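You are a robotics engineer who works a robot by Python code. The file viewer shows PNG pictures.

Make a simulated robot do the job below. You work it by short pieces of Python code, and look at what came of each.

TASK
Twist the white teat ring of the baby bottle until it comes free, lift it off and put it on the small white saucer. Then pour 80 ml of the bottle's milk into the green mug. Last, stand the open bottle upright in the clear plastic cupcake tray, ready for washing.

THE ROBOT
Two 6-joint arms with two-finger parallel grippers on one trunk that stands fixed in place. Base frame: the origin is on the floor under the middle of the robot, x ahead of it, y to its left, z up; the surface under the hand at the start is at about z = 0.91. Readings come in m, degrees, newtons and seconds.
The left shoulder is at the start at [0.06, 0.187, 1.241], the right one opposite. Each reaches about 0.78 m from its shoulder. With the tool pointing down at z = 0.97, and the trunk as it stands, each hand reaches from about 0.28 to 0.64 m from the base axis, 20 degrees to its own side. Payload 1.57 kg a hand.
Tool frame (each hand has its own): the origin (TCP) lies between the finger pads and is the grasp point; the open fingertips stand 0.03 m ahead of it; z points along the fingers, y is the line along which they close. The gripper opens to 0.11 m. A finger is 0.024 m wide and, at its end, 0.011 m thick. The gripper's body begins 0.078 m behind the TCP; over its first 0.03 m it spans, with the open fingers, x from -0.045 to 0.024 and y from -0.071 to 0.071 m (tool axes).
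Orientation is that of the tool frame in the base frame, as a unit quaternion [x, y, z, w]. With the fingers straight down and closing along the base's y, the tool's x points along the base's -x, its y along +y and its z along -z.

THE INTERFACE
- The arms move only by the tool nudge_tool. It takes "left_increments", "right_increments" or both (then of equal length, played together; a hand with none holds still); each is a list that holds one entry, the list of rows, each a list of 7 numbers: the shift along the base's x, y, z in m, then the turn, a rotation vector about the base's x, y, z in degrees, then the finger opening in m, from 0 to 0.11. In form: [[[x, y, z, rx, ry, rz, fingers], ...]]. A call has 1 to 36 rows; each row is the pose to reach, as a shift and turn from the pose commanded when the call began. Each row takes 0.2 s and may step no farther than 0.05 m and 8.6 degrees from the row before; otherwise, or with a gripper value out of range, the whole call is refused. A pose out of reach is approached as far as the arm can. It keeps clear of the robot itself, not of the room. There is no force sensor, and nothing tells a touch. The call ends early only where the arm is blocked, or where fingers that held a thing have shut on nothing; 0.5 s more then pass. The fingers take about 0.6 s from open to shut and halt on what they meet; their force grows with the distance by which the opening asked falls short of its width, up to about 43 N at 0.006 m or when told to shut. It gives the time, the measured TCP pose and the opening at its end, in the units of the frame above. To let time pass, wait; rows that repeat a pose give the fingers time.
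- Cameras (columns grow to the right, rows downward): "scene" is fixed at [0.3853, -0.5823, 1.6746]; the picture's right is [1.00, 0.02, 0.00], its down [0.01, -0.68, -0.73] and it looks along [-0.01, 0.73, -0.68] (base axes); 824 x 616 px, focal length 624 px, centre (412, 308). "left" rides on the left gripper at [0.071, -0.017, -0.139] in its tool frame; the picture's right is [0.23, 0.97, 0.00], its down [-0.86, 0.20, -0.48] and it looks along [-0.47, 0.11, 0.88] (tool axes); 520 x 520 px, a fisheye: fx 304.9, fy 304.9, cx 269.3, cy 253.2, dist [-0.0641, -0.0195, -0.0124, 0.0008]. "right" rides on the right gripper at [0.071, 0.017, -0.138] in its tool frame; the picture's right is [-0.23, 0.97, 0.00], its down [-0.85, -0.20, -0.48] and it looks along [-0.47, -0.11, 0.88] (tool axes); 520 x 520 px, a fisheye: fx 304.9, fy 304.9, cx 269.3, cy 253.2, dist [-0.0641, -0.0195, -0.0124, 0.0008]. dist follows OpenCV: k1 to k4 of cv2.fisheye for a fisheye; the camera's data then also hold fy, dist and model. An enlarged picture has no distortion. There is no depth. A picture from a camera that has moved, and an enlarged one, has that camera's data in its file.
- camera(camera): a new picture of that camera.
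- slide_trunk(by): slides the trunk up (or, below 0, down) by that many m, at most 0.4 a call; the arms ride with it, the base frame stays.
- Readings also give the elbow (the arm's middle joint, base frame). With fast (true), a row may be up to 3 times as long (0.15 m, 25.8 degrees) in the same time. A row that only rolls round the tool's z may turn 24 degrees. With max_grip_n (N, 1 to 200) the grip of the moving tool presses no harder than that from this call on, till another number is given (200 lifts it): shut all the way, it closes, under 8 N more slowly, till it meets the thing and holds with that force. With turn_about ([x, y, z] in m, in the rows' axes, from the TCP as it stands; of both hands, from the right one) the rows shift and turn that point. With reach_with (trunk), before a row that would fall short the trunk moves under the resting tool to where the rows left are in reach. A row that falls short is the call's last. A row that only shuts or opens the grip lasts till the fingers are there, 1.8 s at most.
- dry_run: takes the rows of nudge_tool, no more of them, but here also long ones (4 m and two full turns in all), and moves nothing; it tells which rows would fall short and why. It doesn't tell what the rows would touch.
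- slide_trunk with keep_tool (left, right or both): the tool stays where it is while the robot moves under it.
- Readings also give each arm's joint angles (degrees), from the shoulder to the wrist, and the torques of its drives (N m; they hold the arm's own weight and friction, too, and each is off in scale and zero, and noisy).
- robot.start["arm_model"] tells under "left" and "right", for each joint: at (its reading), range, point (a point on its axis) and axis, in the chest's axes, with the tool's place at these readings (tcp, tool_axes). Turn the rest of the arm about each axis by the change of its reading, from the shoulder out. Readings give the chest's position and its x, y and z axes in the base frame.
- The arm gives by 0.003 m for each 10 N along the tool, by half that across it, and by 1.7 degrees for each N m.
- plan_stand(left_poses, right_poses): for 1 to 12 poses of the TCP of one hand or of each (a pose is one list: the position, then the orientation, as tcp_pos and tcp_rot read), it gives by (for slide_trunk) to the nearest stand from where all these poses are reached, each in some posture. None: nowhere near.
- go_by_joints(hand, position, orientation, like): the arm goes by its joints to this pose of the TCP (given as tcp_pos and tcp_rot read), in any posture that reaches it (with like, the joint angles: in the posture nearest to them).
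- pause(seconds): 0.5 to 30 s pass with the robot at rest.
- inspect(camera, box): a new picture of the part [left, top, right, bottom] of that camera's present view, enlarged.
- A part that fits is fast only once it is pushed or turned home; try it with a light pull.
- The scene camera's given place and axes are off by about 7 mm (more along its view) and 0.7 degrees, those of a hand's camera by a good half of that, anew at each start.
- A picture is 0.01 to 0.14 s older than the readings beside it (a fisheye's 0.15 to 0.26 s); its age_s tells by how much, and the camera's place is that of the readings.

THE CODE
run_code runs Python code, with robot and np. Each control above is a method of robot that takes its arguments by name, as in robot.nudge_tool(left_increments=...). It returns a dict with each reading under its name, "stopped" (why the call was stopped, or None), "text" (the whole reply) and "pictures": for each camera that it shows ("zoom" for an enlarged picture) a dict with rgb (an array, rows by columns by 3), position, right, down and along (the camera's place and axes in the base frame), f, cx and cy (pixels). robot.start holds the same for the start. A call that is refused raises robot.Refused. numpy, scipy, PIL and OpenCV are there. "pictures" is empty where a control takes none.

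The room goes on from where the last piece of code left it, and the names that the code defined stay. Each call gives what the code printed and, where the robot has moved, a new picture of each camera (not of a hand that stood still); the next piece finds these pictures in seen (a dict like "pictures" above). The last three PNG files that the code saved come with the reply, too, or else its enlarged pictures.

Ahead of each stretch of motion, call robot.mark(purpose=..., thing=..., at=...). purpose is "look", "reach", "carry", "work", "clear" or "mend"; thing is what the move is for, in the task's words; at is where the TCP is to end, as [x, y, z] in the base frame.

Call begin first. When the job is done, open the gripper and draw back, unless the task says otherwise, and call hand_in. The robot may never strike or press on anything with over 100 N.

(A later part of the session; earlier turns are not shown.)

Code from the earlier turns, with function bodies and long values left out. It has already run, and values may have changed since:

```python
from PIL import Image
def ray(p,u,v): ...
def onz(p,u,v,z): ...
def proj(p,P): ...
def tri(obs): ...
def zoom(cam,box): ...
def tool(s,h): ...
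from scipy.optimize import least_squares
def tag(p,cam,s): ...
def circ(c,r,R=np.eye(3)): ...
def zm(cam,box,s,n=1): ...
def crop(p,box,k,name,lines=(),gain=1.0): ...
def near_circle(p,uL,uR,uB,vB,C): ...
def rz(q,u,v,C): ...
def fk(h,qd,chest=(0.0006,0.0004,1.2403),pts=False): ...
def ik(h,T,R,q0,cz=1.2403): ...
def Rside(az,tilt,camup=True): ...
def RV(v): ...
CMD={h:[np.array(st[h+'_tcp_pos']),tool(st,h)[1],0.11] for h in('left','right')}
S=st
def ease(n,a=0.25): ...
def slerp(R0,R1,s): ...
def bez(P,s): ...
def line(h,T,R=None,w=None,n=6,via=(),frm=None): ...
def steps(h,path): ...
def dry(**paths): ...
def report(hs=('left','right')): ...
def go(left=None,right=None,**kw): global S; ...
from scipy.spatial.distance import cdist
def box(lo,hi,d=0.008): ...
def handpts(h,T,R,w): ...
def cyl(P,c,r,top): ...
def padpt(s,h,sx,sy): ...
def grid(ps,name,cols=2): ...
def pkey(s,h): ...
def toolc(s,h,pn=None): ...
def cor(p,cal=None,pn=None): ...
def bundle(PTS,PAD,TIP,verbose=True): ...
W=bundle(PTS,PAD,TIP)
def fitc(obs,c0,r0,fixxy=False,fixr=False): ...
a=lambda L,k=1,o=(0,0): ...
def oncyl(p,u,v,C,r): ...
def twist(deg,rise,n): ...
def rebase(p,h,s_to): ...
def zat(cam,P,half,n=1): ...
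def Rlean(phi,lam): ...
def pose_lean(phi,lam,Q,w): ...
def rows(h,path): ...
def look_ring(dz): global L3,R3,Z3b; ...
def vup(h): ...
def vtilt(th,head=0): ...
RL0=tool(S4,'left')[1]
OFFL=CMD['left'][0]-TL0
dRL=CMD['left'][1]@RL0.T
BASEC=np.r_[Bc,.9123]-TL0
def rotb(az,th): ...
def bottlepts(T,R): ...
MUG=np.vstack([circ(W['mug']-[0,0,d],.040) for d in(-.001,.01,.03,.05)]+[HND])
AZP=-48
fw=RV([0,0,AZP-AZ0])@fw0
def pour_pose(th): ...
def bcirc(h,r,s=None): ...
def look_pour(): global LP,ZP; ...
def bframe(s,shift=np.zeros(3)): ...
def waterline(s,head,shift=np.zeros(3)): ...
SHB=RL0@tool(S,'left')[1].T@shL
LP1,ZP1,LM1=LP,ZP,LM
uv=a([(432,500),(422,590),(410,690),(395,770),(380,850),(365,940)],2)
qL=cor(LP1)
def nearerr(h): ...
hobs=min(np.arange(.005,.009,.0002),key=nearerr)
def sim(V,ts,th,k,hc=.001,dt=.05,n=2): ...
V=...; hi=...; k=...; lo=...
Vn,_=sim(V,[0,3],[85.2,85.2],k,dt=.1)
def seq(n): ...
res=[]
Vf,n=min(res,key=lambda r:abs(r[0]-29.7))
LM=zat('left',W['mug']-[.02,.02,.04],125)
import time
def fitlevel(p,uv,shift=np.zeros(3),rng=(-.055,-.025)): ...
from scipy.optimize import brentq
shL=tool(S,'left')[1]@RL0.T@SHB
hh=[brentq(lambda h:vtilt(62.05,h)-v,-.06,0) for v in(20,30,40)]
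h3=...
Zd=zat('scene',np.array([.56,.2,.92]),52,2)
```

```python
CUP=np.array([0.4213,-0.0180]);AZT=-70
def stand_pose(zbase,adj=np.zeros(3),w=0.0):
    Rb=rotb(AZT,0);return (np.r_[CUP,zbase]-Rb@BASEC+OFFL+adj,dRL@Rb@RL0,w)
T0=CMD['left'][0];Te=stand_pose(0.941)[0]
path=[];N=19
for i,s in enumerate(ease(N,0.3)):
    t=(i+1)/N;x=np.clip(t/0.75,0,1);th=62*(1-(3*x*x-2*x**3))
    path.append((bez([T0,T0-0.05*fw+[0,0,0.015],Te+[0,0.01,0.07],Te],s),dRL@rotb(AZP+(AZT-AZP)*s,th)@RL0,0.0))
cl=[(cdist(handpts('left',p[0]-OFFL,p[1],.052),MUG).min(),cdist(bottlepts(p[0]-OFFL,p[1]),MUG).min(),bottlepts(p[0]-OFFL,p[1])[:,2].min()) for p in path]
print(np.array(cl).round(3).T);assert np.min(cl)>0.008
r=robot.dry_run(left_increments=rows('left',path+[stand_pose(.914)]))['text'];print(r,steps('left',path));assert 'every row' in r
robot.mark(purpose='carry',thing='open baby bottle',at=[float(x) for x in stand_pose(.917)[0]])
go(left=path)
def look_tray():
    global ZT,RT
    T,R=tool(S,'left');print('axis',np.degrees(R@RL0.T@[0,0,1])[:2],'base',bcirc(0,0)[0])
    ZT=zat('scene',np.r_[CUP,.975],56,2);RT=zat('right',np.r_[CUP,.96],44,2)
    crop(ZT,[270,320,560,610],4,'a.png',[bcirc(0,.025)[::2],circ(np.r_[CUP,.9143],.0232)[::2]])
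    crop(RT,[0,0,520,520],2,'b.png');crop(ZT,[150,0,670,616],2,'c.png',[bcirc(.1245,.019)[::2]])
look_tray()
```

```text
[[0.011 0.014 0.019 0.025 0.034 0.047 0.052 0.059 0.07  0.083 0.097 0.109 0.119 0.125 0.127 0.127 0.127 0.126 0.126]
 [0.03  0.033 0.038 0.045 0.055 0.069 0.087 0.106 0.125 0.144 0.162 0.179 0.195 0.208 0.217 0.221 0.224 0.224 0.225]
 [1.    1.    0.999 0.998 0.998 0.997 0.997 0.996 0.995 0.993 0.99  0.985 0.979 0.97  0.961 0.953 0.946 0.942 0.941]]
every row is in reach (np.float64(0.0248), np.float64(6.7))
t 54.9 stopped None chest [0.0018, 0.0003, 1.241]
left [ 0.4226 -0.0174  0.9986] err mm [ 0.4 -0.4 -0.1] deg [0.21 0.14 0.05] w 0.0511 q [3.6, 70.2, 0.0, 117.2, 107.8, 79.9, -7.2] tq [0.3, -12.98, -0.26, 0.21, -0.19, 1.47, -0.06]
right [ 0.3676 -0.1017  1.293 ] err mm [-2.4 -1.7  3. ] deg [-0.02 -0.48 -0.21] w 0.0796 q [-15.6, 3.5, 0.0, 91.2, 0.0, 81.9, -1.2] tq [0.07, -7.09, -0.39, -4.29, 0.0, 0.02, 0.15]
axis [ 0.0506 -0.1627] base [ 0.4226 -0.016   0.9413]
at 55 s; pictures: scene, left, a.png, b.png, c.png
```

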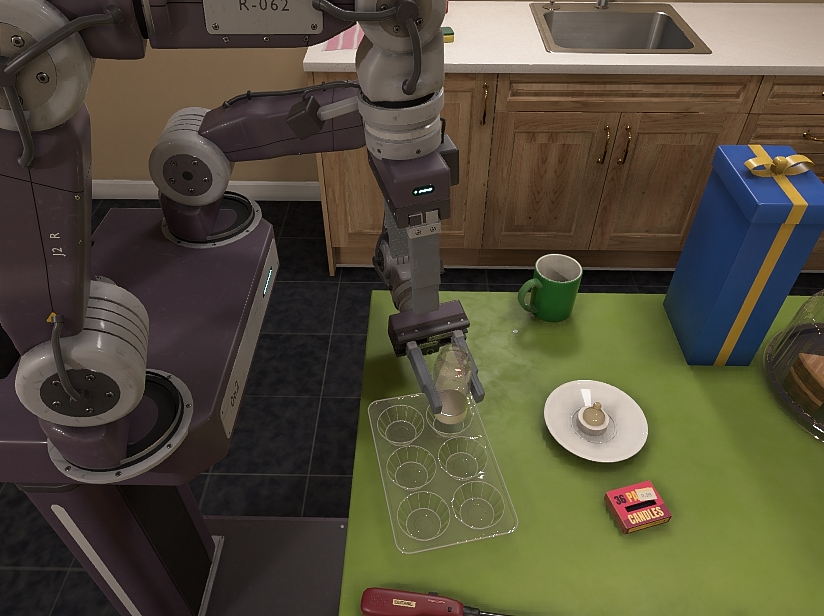

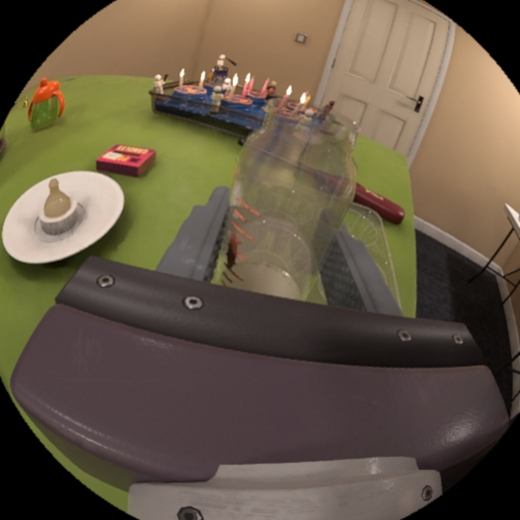

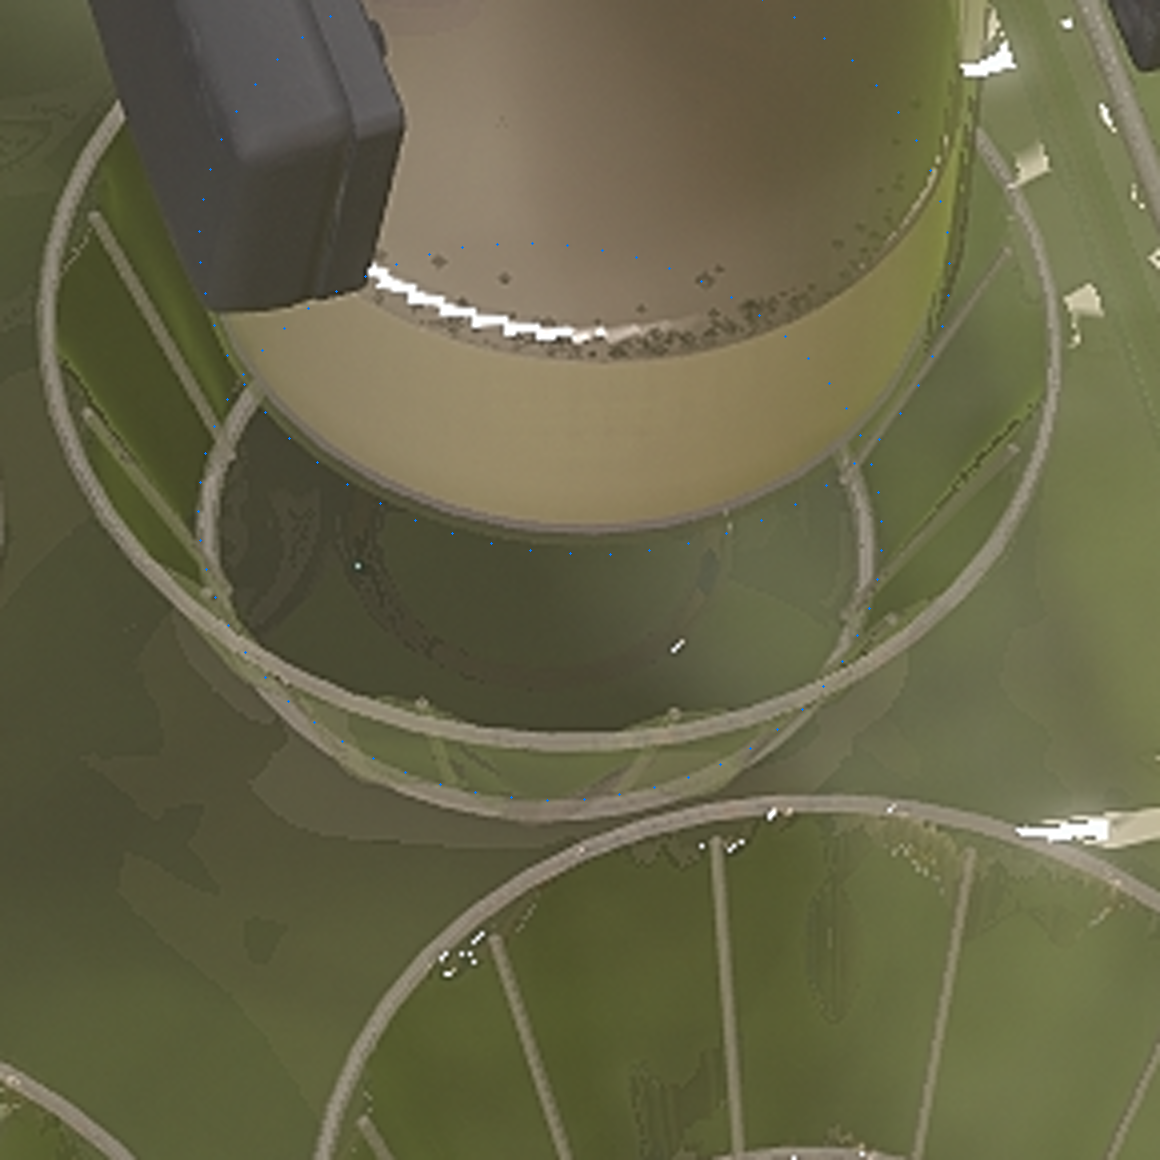

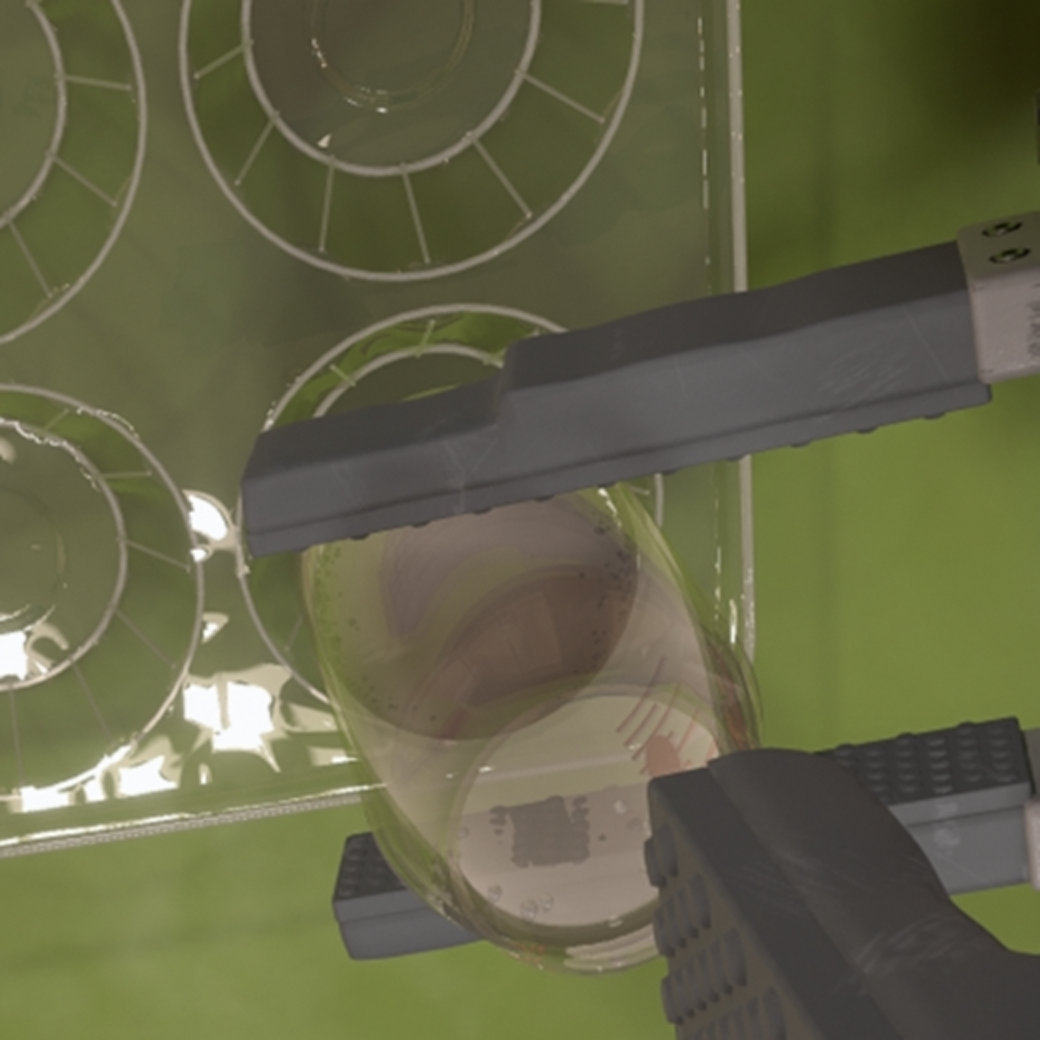

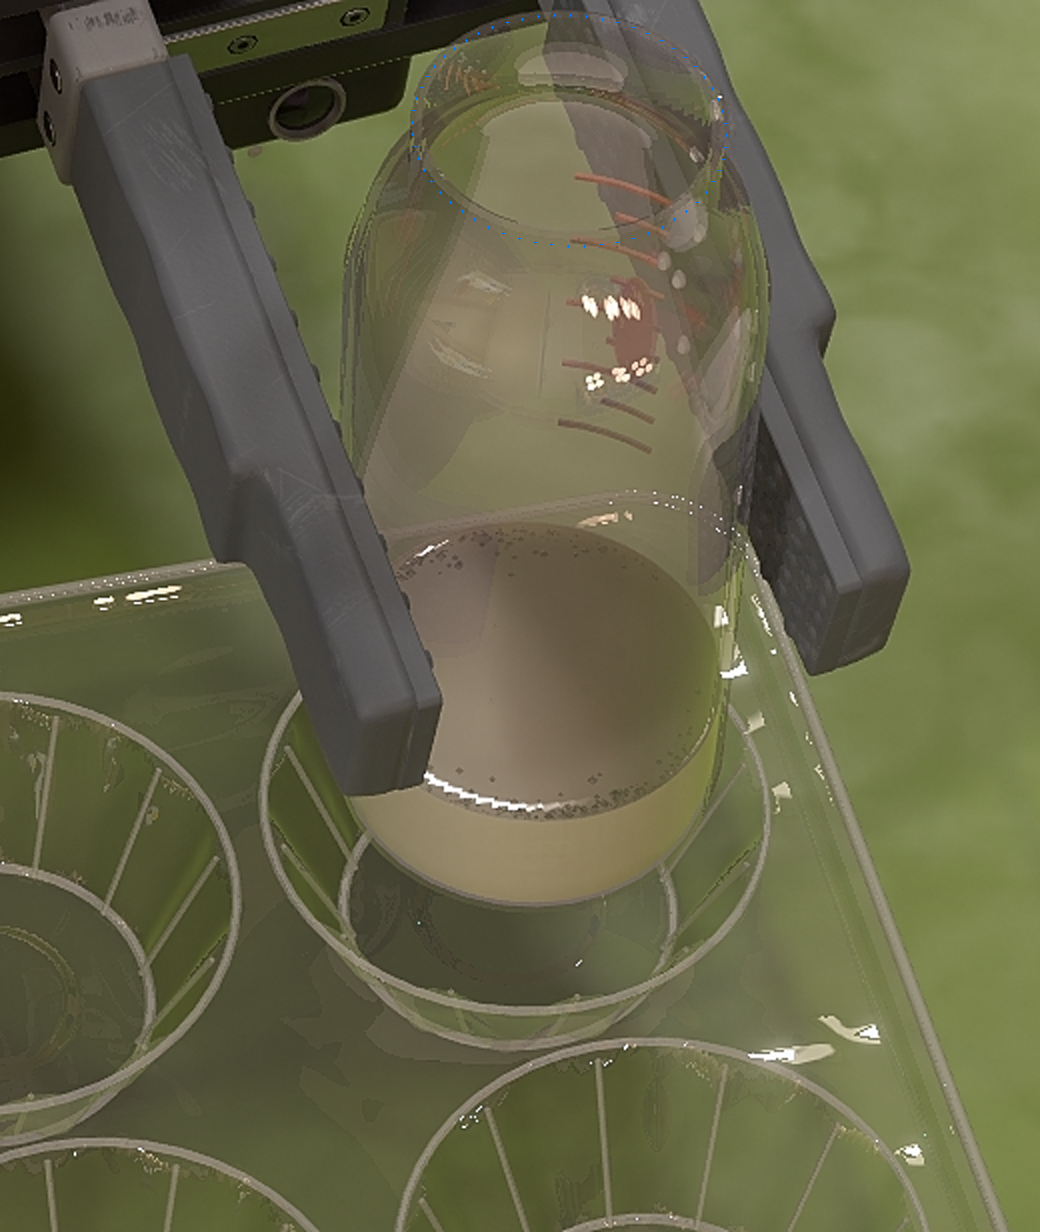

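```python
o=(270,320)
ct=fitc([(ZT,a([(118,110),(70,200),(46,320),(80,485),(180,603),(350,702),(570,743),(780,705),(950,595),(1035,465),(1054,340),(1020,200)],4,o)),(RT,a([(470,307),(380,323),(300,383),(241,570),(270,645),(320,694),(560,330),(660,500)],2))],np.r_[CUP,.934],.034)
cb=fitc([(ZT,a([(250,392),(212,480),(207,540),(300,718),(420,790),(540,812),(680,787),(850,630),(867,550),(845,450)],4,o)),(RT,a([(320,410),(370,364),(440,348),(495,359)],2))],np.r_[CUP,.914],.023)
mt=fitc([(ZT,np.vstack([a([(372,293),(470,341),(600,361),(720,345),(830,295),(920,210),(952,120)],4,o),a([(400,572),(460,532),(530,521),(620,540),(690,597)],2,(150,0))])),(RT,a([(637,580),(615,655),(560,708),(450,739),(380,722),(335,678),(620,528),(580,497)],2))],np.r_[CUP,.958],.0245)
print(ct,cb,mt,sep='\n')
bs=fitc([(ZT,a([(240,365),(300,435),(420,505),(590,535),(740,508),(850,442),(915,360)],4,o))],np.r_[mt[0][:2],.941],.025,True,True)
mb=fitc([(ZT,a([(240,345),(305,425),(420,493),(590,522),(735,497),(845,430),(910,348)],4,o))],np.r_[mt[0][:2],.941],.0244,True,True)
print(bs,mb,'level',mt[0][2]-mb[0][2],'V',vup(mt[0][2]-mb[0][2]),vup(.0568))
print('offset',(mt[0]-ct[0])[:3]*1000,(bs[0]-cb[0])[:3]*1000)
```

```text
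(array([ 0.4212, -0.0205,  0.9387,  0.0335]), 0.33)
(array([ 0.4212, -0.0208,  0.9161,  0.0222]), 0.3)
(array([ 0.4232, -0.0211,  0.968 ,  0.0239]), 0.95)
(array([ 0.4232, -0.0211,  0.9502,  0.025 ]), 0.75) (array([ 0.4232, -0.0211,  0.9506,  0.0244]), 0.77) level 0.01739999999999997 V 32.85331165624189 109.0479781140031
offset [ 2.01 -0.58 29.3 ] [ 2.02 -0.31 34.14]
at 55 s; pictures: none, as the robot has not moved
```

```python
ctS=a([(118,110),(70,200),(46,320),(80,485),(180,603),(350,702),(570,743),(780,705),(950,595),(1035,465),(1054,340),(1020,200)],4,o)
cbS=a([(250,392),(212,480),(207,540),(300,718),(420,790),(540,812),(680,787),(850,630),(867,550),(845,450)],4,o)
ctR=a([(470,307),(380,323),(300,383),(241,570),(270,645),(320,694),(560,330),(660,500)],2)
def planefit(p,uv,z,r=None):
    P=np.array([onz(cor(p),u,v,z)[:2] for u,v in uv])
    s=least_squares(lambda x:(np.linalg.norm(P-x[:2],axis=1)-(r or x[2]))*1e3,np.r_[CUP,.025]);return s.x,np.sqrt((s.fun**2).mean()).round(2)
print('cup bottom',planefit(ZT,cbS,.9135))
for z in(.932,.934,.936,.938):print('cup top',z,planefit(ZT,ctS,z),planefit(RT,ctR,z))
print('base',planefit(ZT,a([(240,365),(300,435),(420,505),(590,535),(740,508),(850,442),(915,360)],4,o),.9413,.025))
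for sx,sy,us,ur in[(1,1,(440,699),(254,557)),(1,-1,(839,592),(333,902)),(-1,-1,(814,675),(348,836))]:
    P,e=tri([(cor(ZT),*a(us,2,(150,0))),(cor(RT),*a(ur,2))]);print((P-padpt(S,'left',sx,sy))*1000,e,(onz(cor(ZT),*a(us,2,(150,0)),padpt(S,'left',sx,sy)[2])-padpt(S,'left',sx,sy))*1000)
LT=zat('left',bcirc(.09,0)[0],125);shL=tool(S,'left')[1]@RL0.T@SHB
crop(LT,[0,0,520,520],2,'a.png',[bcirc(.1245,.019)+shL,bcirc(.0178,.0246)+shL,circ(W['saucrim'],.0748)]);
```

```text
cup bottom (array([ 0.4211, -0.019 ,  0.0225]), np.float64(0.11))
cup top 0.932 (array([ 0.4213, -0.0155,  0.0339]), np.float64(0.16)) (array([ 0.4234, -0.019 ,  0.0339]), np.float64(0.13))
cup top 0.934 (array([ 0.4212, -0.017 ,  0.0338]), np.float64(0.16)) (array([ 0.4229, -0.0193,  0.0338]), np.float64(0.13))
cup top 0.936 (array([ 0.421 , -0.0185,  0.0337]), np.float64(0.16)) (array([ 0.4223, -0.0197,  0.0336]), np.float64(0.12))
cup top 0.938 (array([ 0.4209, -0.0201,  0.0337]), np.float64(0.16)) (array([ 0.4218, -0.0201,  0.0335]), np.float64(0.12))
base (array([ 0.4223, -0.0146,  0.025 ]), np.float64(0.04))
[-0.0466 -3.0207  5.1011] [0.0001, 0.0001] [0.0672 0.939  0.    ]
[-0.344  -3.6315  5.0756] [0.0, 0.0] [0.293  0.5396 0.    ]
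[-0.0986 -3.8443  6.0649] [0.0002, 0.0002] [0.8009 1.149  0.    ]
at 55 s; pictures: a.png
```

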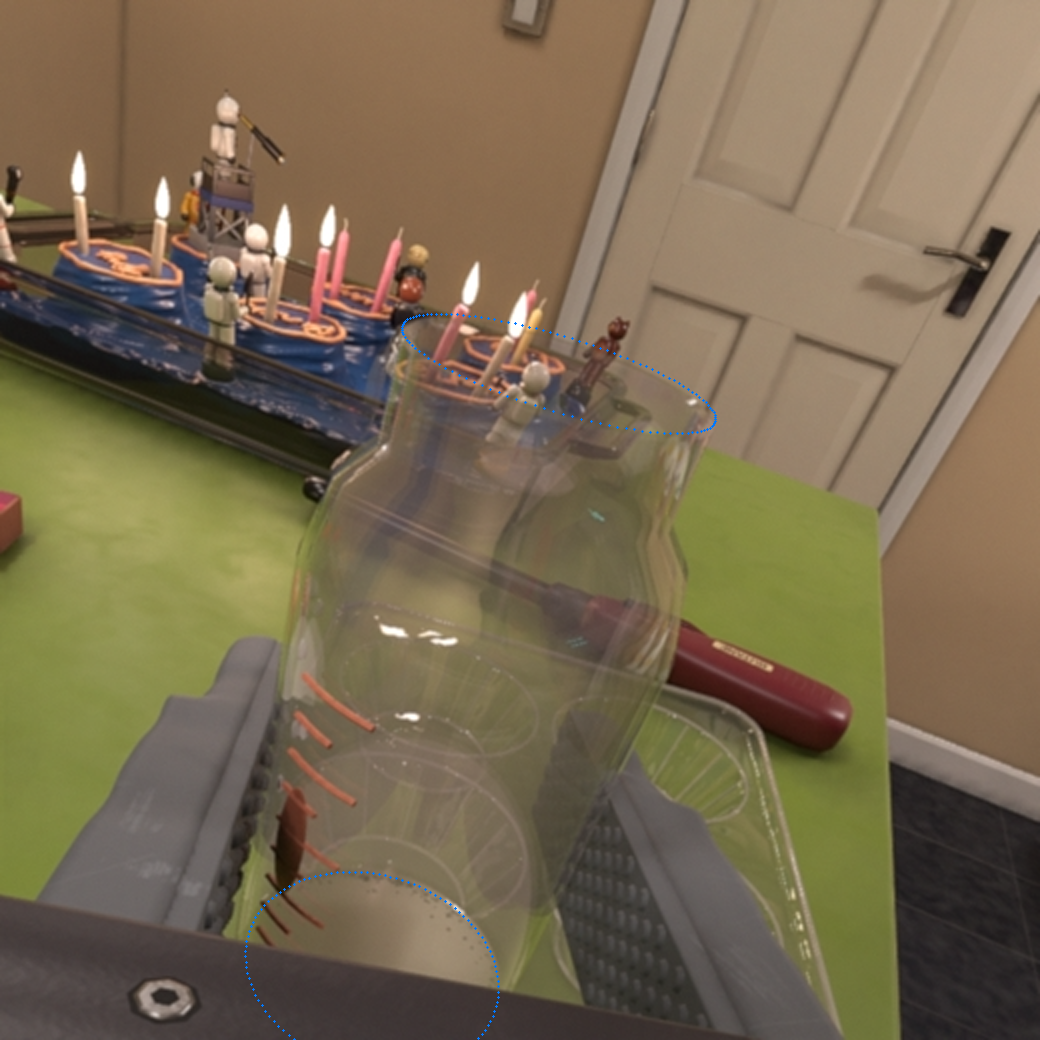

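```python
T=CMD['left'][0]+[-0.0011,-0.002,-0.022]
robot.mark(purpose='carry',thing='open baby bottle',at=[float(x) for x in T])
go(left=line('left',T,n=6,via=[T+[0,0,.011]]))
look_tray()
```

```text
t 56.3 stopped None chest [0.0014, 0.001, 1.2399]
left [ 0.4196 -0.0203  0.9804] err mm [-1.5 -1.3  3.7] deg [0.12 0.01 0.04] w 0.0511 q [3.3, 74.6, 0.0, 114.3, 108.3, 80.6, -8.7] tq [0.93, -10.11, -0.16, 0.1, 0.13, -0.07, -0.03]
right [ 0.3672 -0.1017  1.2938] err mm [-2.8 -1.7  3.8] deg [-0.02 -0.48 -0.21] w 0.0796 q [-15.6, 3.5, 0.0, 91.2, 0.0, 81.9, -1.2] tq [0.08, -7.29, -0.42, -4.06, 0.0, -0.03, 0.14]
axis [-0.0814 -0.0703] base [ 0.4197 -0.019   0.9231]
at 56 s; pictures: scene, left, a.png, b.png, c.png
```

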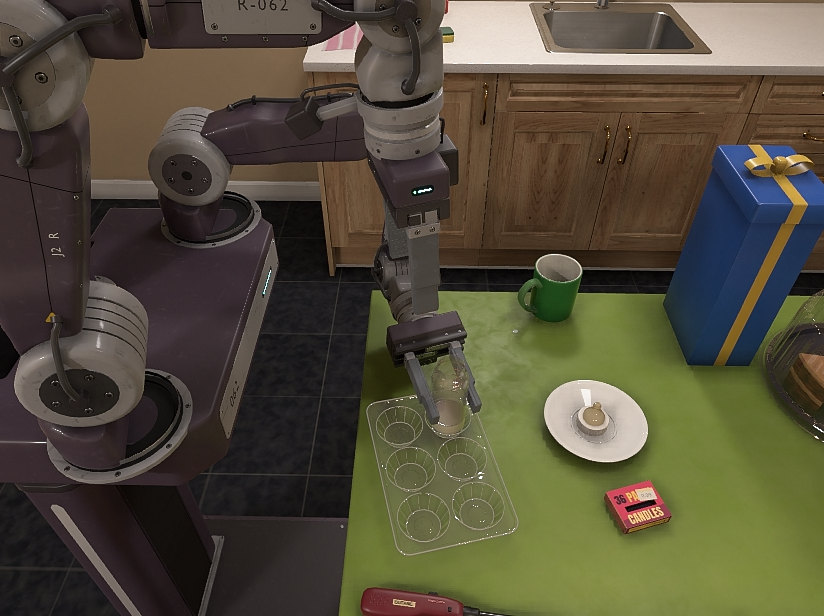

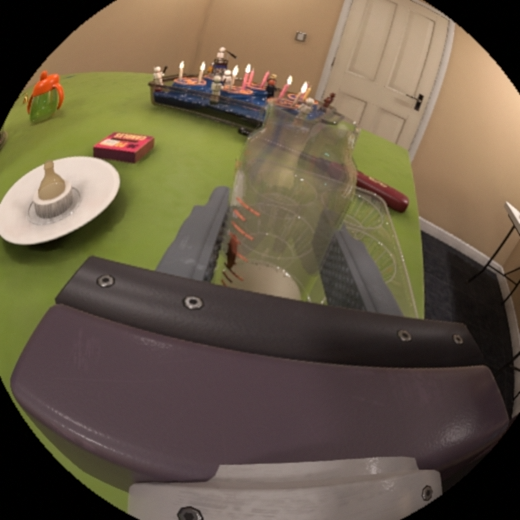

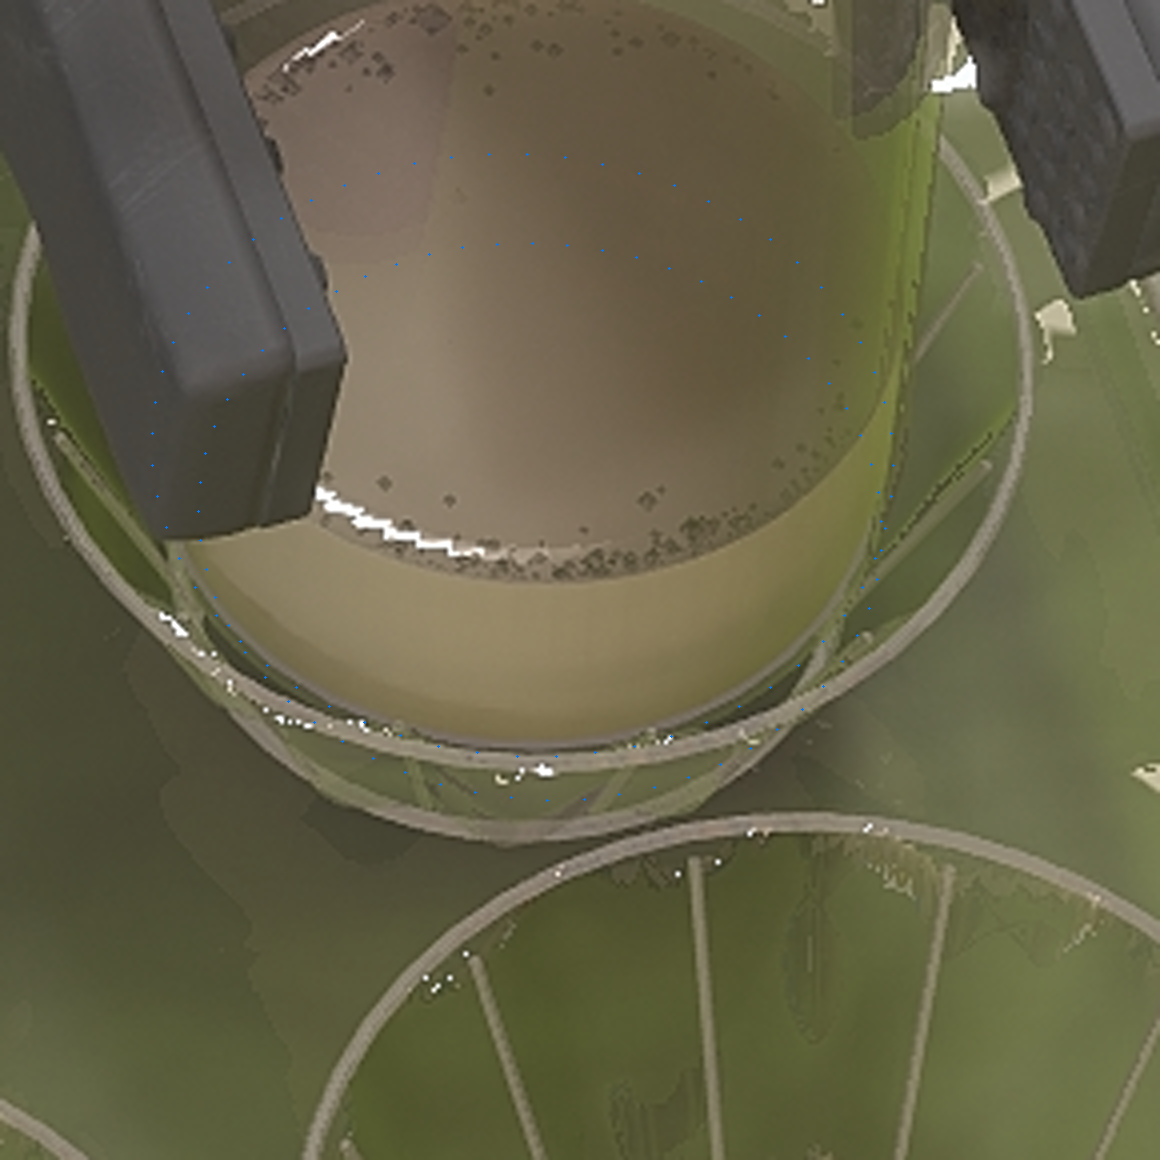

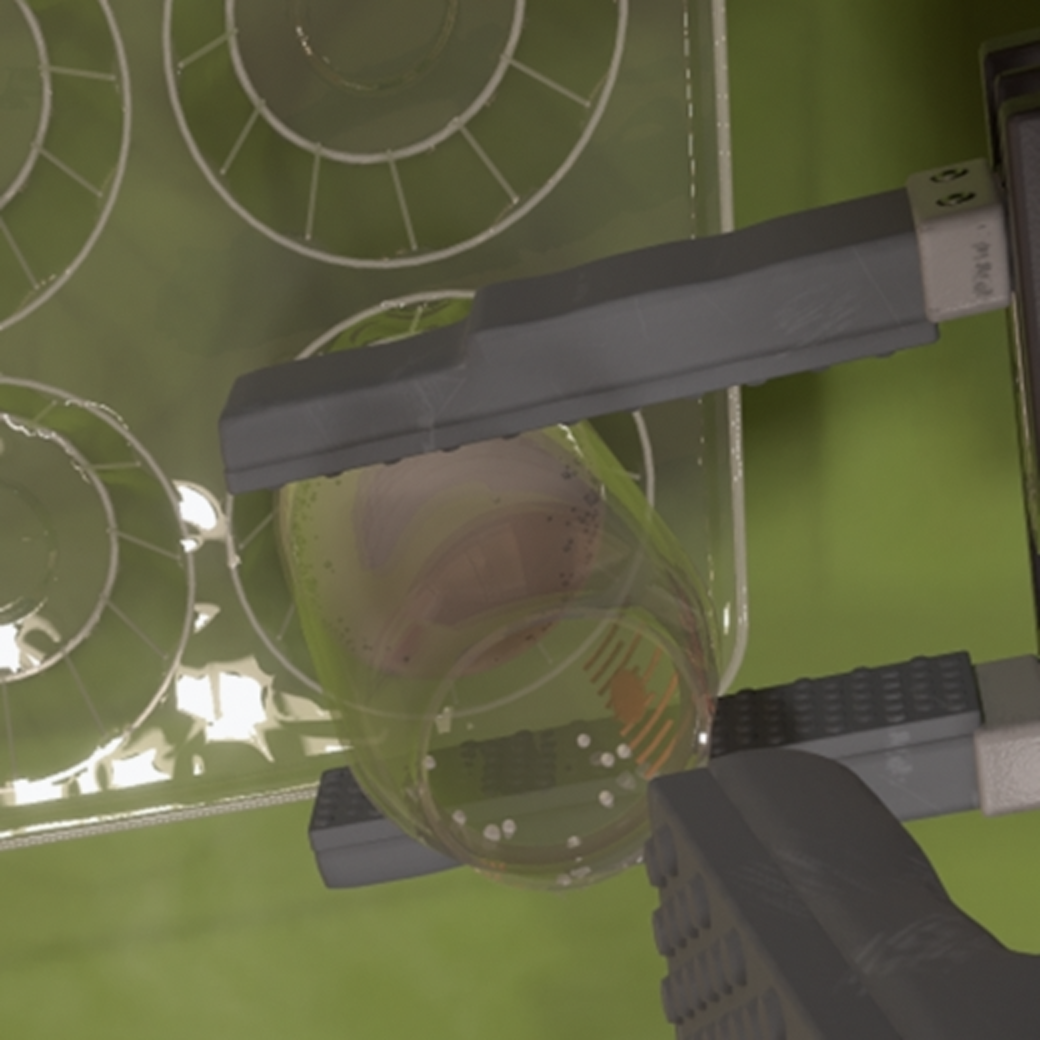

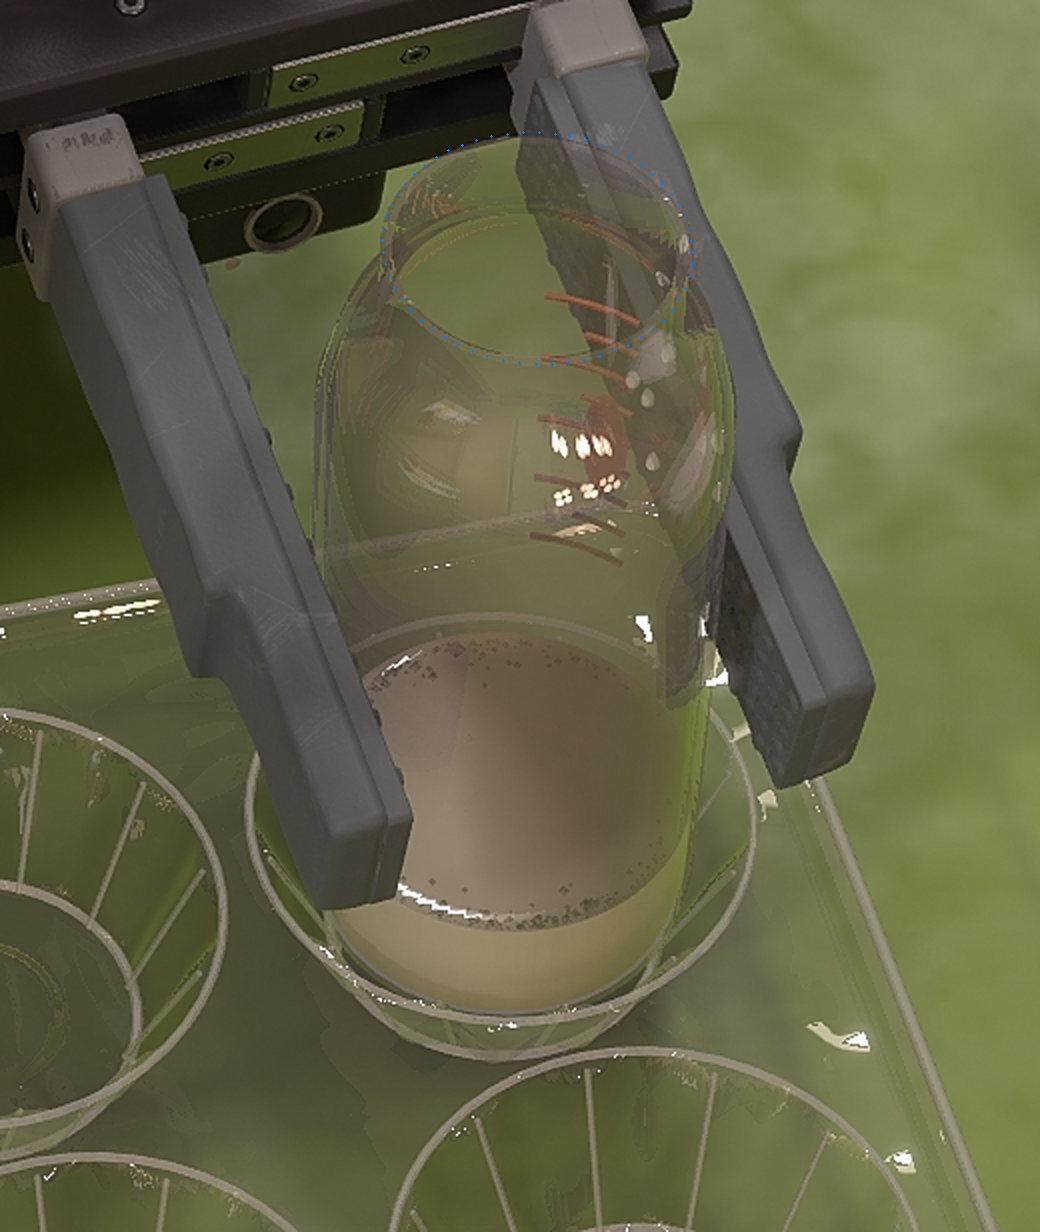

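```python
T0,R0,_=CMD['left'];T=T0+[-0.0005,-0.0005,0.002]
lip_before=bcirc(.1245,.019);base_before=bcirc(0,.025)
robot.mark(purpose='clear',thing='open baby bottle',at=[float(x) for x in T])
go(left=[(T,R0,0.0),(T,R0,0.064)])
time.sleep(1.0)
ZT=zat('scene',np.r_[CUP,.975],56,2);RT=zat('right',np.r_[CUP,.96],44,2)
crop(ZT,[150,0,670,616],2,'c.png',[lip_before[::2],base_before[::2]]);crop(RT,[0,0,520,520],2,'b.png');
```

```text
t 57.0 stopped None chest [0.0018, 0.0005, 1.2402]
left [ 0.4198 -0.0201  0.9805] err mm [-0.8 -0.6  1.8] deg [ 0.04  0.06 -0.02] w 0.0642 q [3.2, 74.5, 0.0, 114.5, 108.4, 80.6, -8.7] tq [-0.23, -12.85, -0.28, -0.01, -0.14, 1.29, 0.02]
right [ 0.3681 -0.1016  1.293 ] err mm [-1.9 -1.6  3. ] deg [-0.03 -0.48 -0.1 ] w 0.0796 q [-15.6, 3.5, 0.0, 91.2, 0.0, 82.0, -1.2] tq [0.08, -7.28, -0.42, -4.23, 0.0, 0.03, 0.15]
at 57 s; pictures: scene, left, c.png, b.png
```

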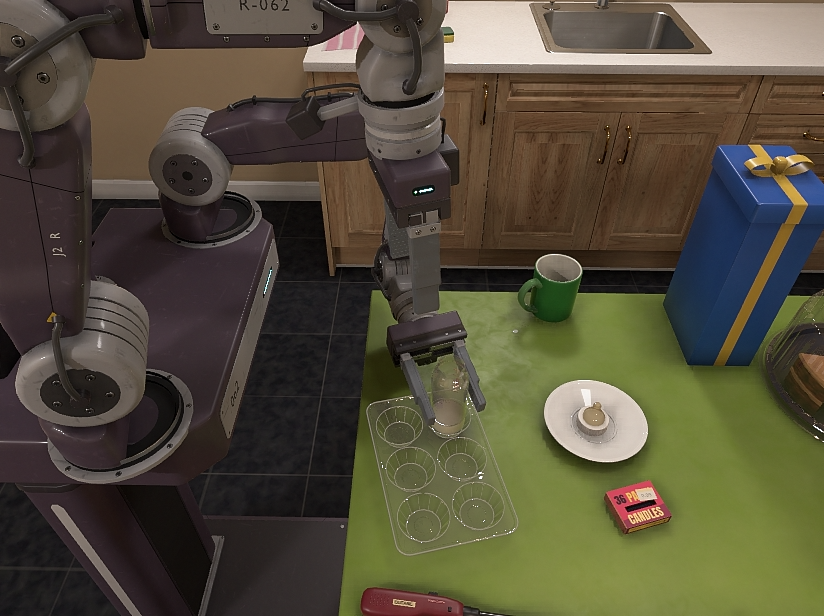

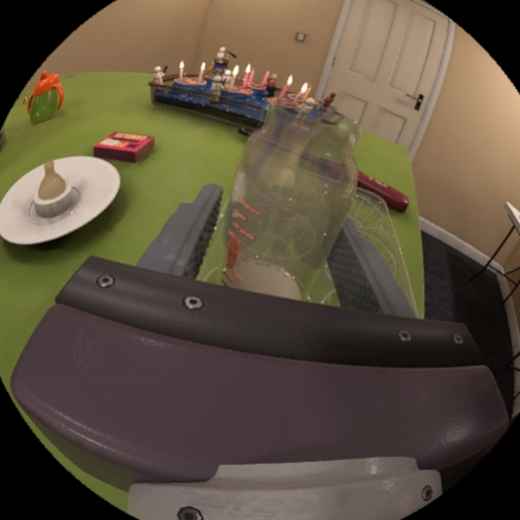

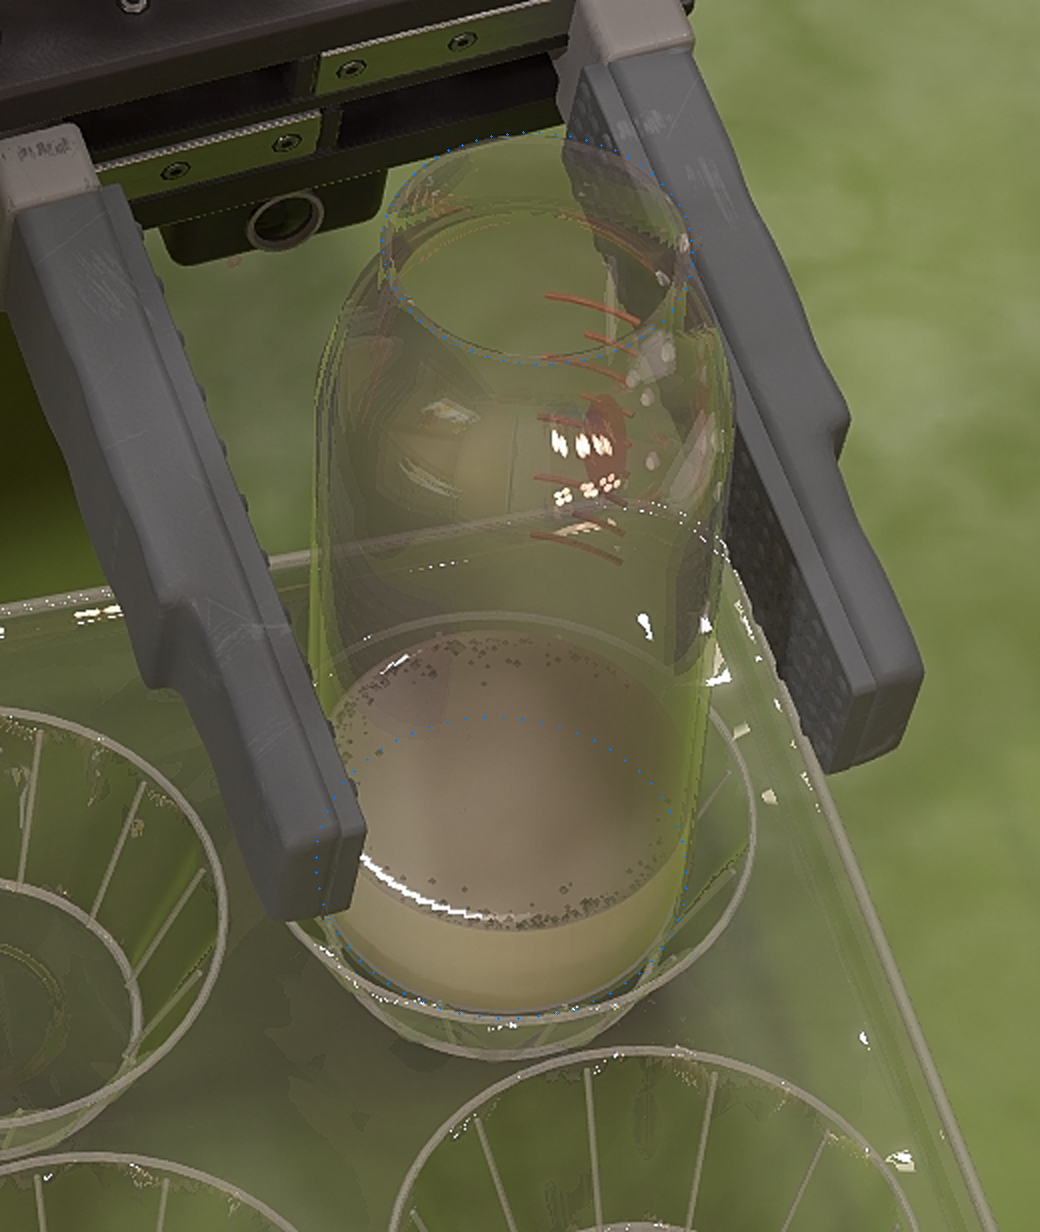

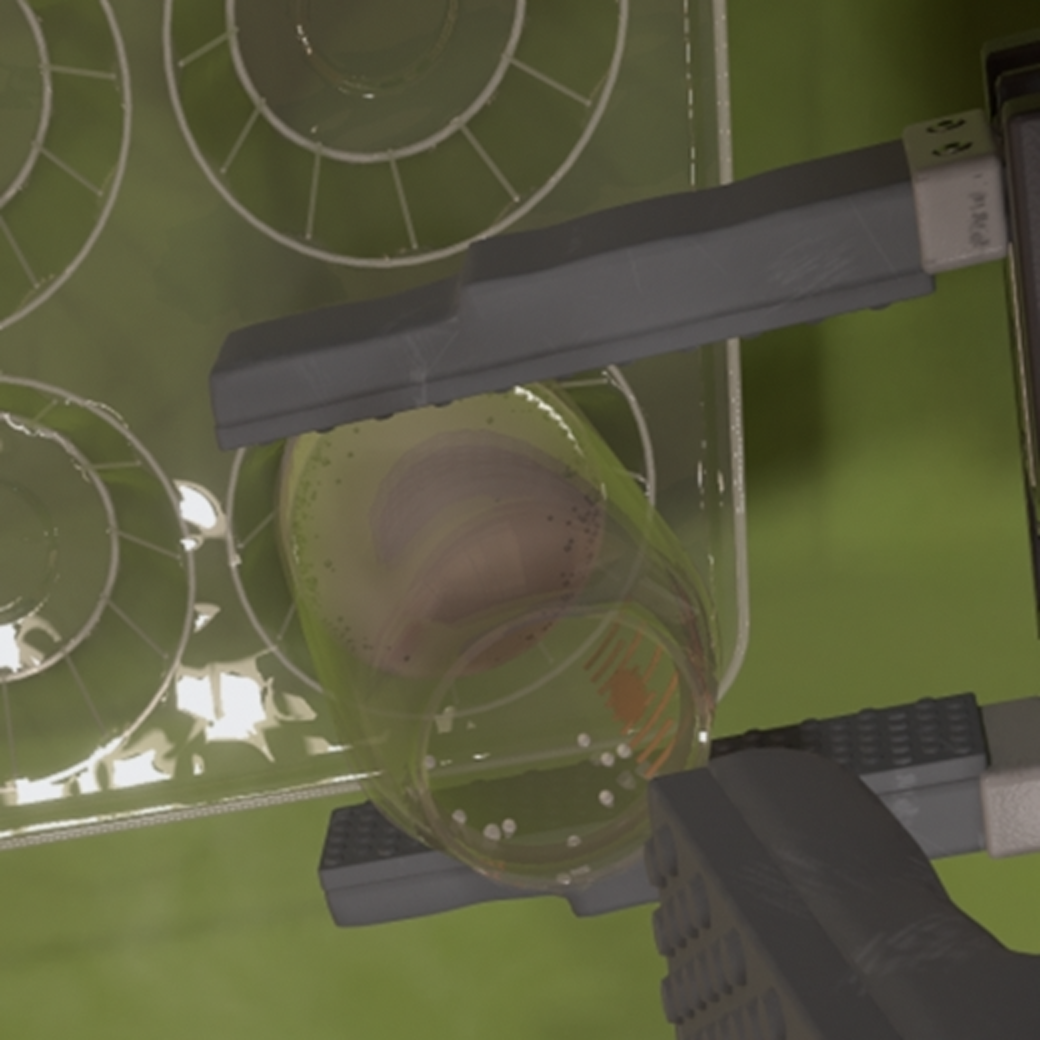

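```python
T0,R0,w0=CMD['left'];Te=np.array([0.43,0.19,1.18]);Re=Rside(-25,58)
path=[]
for s in ease(15,0.25):
    x=np.clip((s-0.12)/0.88,0,1);x=x*x*(2-x)
    path.append((bez([T0,T0-0.19*R0[:,2]+[0,0,.02],Te],s),slerp(R0,Re,x),w0+(0.09-w0)*min(1,0.3+s*8)))
print([round(cyl(handpts('left',p[0]-OFFL,p[1],p[2]),np.array([.4196,-.0195]),.0265,1.048),3) for p in path])
r=robot.dry_run(left_increments=rows('left',path))['text'];print(r,steps('left',path));assert 'every row' in r
robot.mark(purpose='clear',thing='open baby bottle',at=[float(x) for x in Te])
go(left=path)
LM=zat('left',W['mug']-[0,0,.02],55,2);crop(LM,[0,0,520,520],2,'a.png',[circ(W['mug'],.036)[::2]])
ZF=zm('scene',[350,235,670,475],S);Image.fromarray(ZF['rgb']).save('b.png')
ZT=zat('scene',np.r_[CUP,.975],56,2);crop(ZT,[150,0,670,616],2,'c.png',[lip_before[::2]]);
```

```text
[0.01, 0.014, 0.018, 0.025, 0.039, 0.053, 0.067, 0.08, 0.093, 0.107, 0.123, 0.14, 0.152, 0.159, 0.162]
every row is in reach (np.float64(0.0294), np.float64(8.51))
t 60.5 stopped None chest [0.0005, 0.0005, 1.2402]
left [0.4279 0.1884 1.1815] err mm [-2.1 -1.6  1.5] deg [-0.03 -0.11 -0.12] w 0.0902 q [12.3, 2.0, 0.0, 128.2, 40.7, 29.5, 110.2] tq [-0.56, -7.3, -0.46, -3.6, 0.26, -0.47, 0.04]
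right [ 0.3673 -0.1011  1.2932] err mm [-2.7 -1.1  3.2] deg [-0.02 -0.48 -0.21] w 0.0796 q [-15.6, 3.5, 0.0, 91.2, 0.0, 82.0, -1.2] tq [0.08, -7.34, -0.41, -4.25, 0.01, 0.0, 0.14]
at 60 s; pictures: scene, left, a.png, b.png, c.png
```

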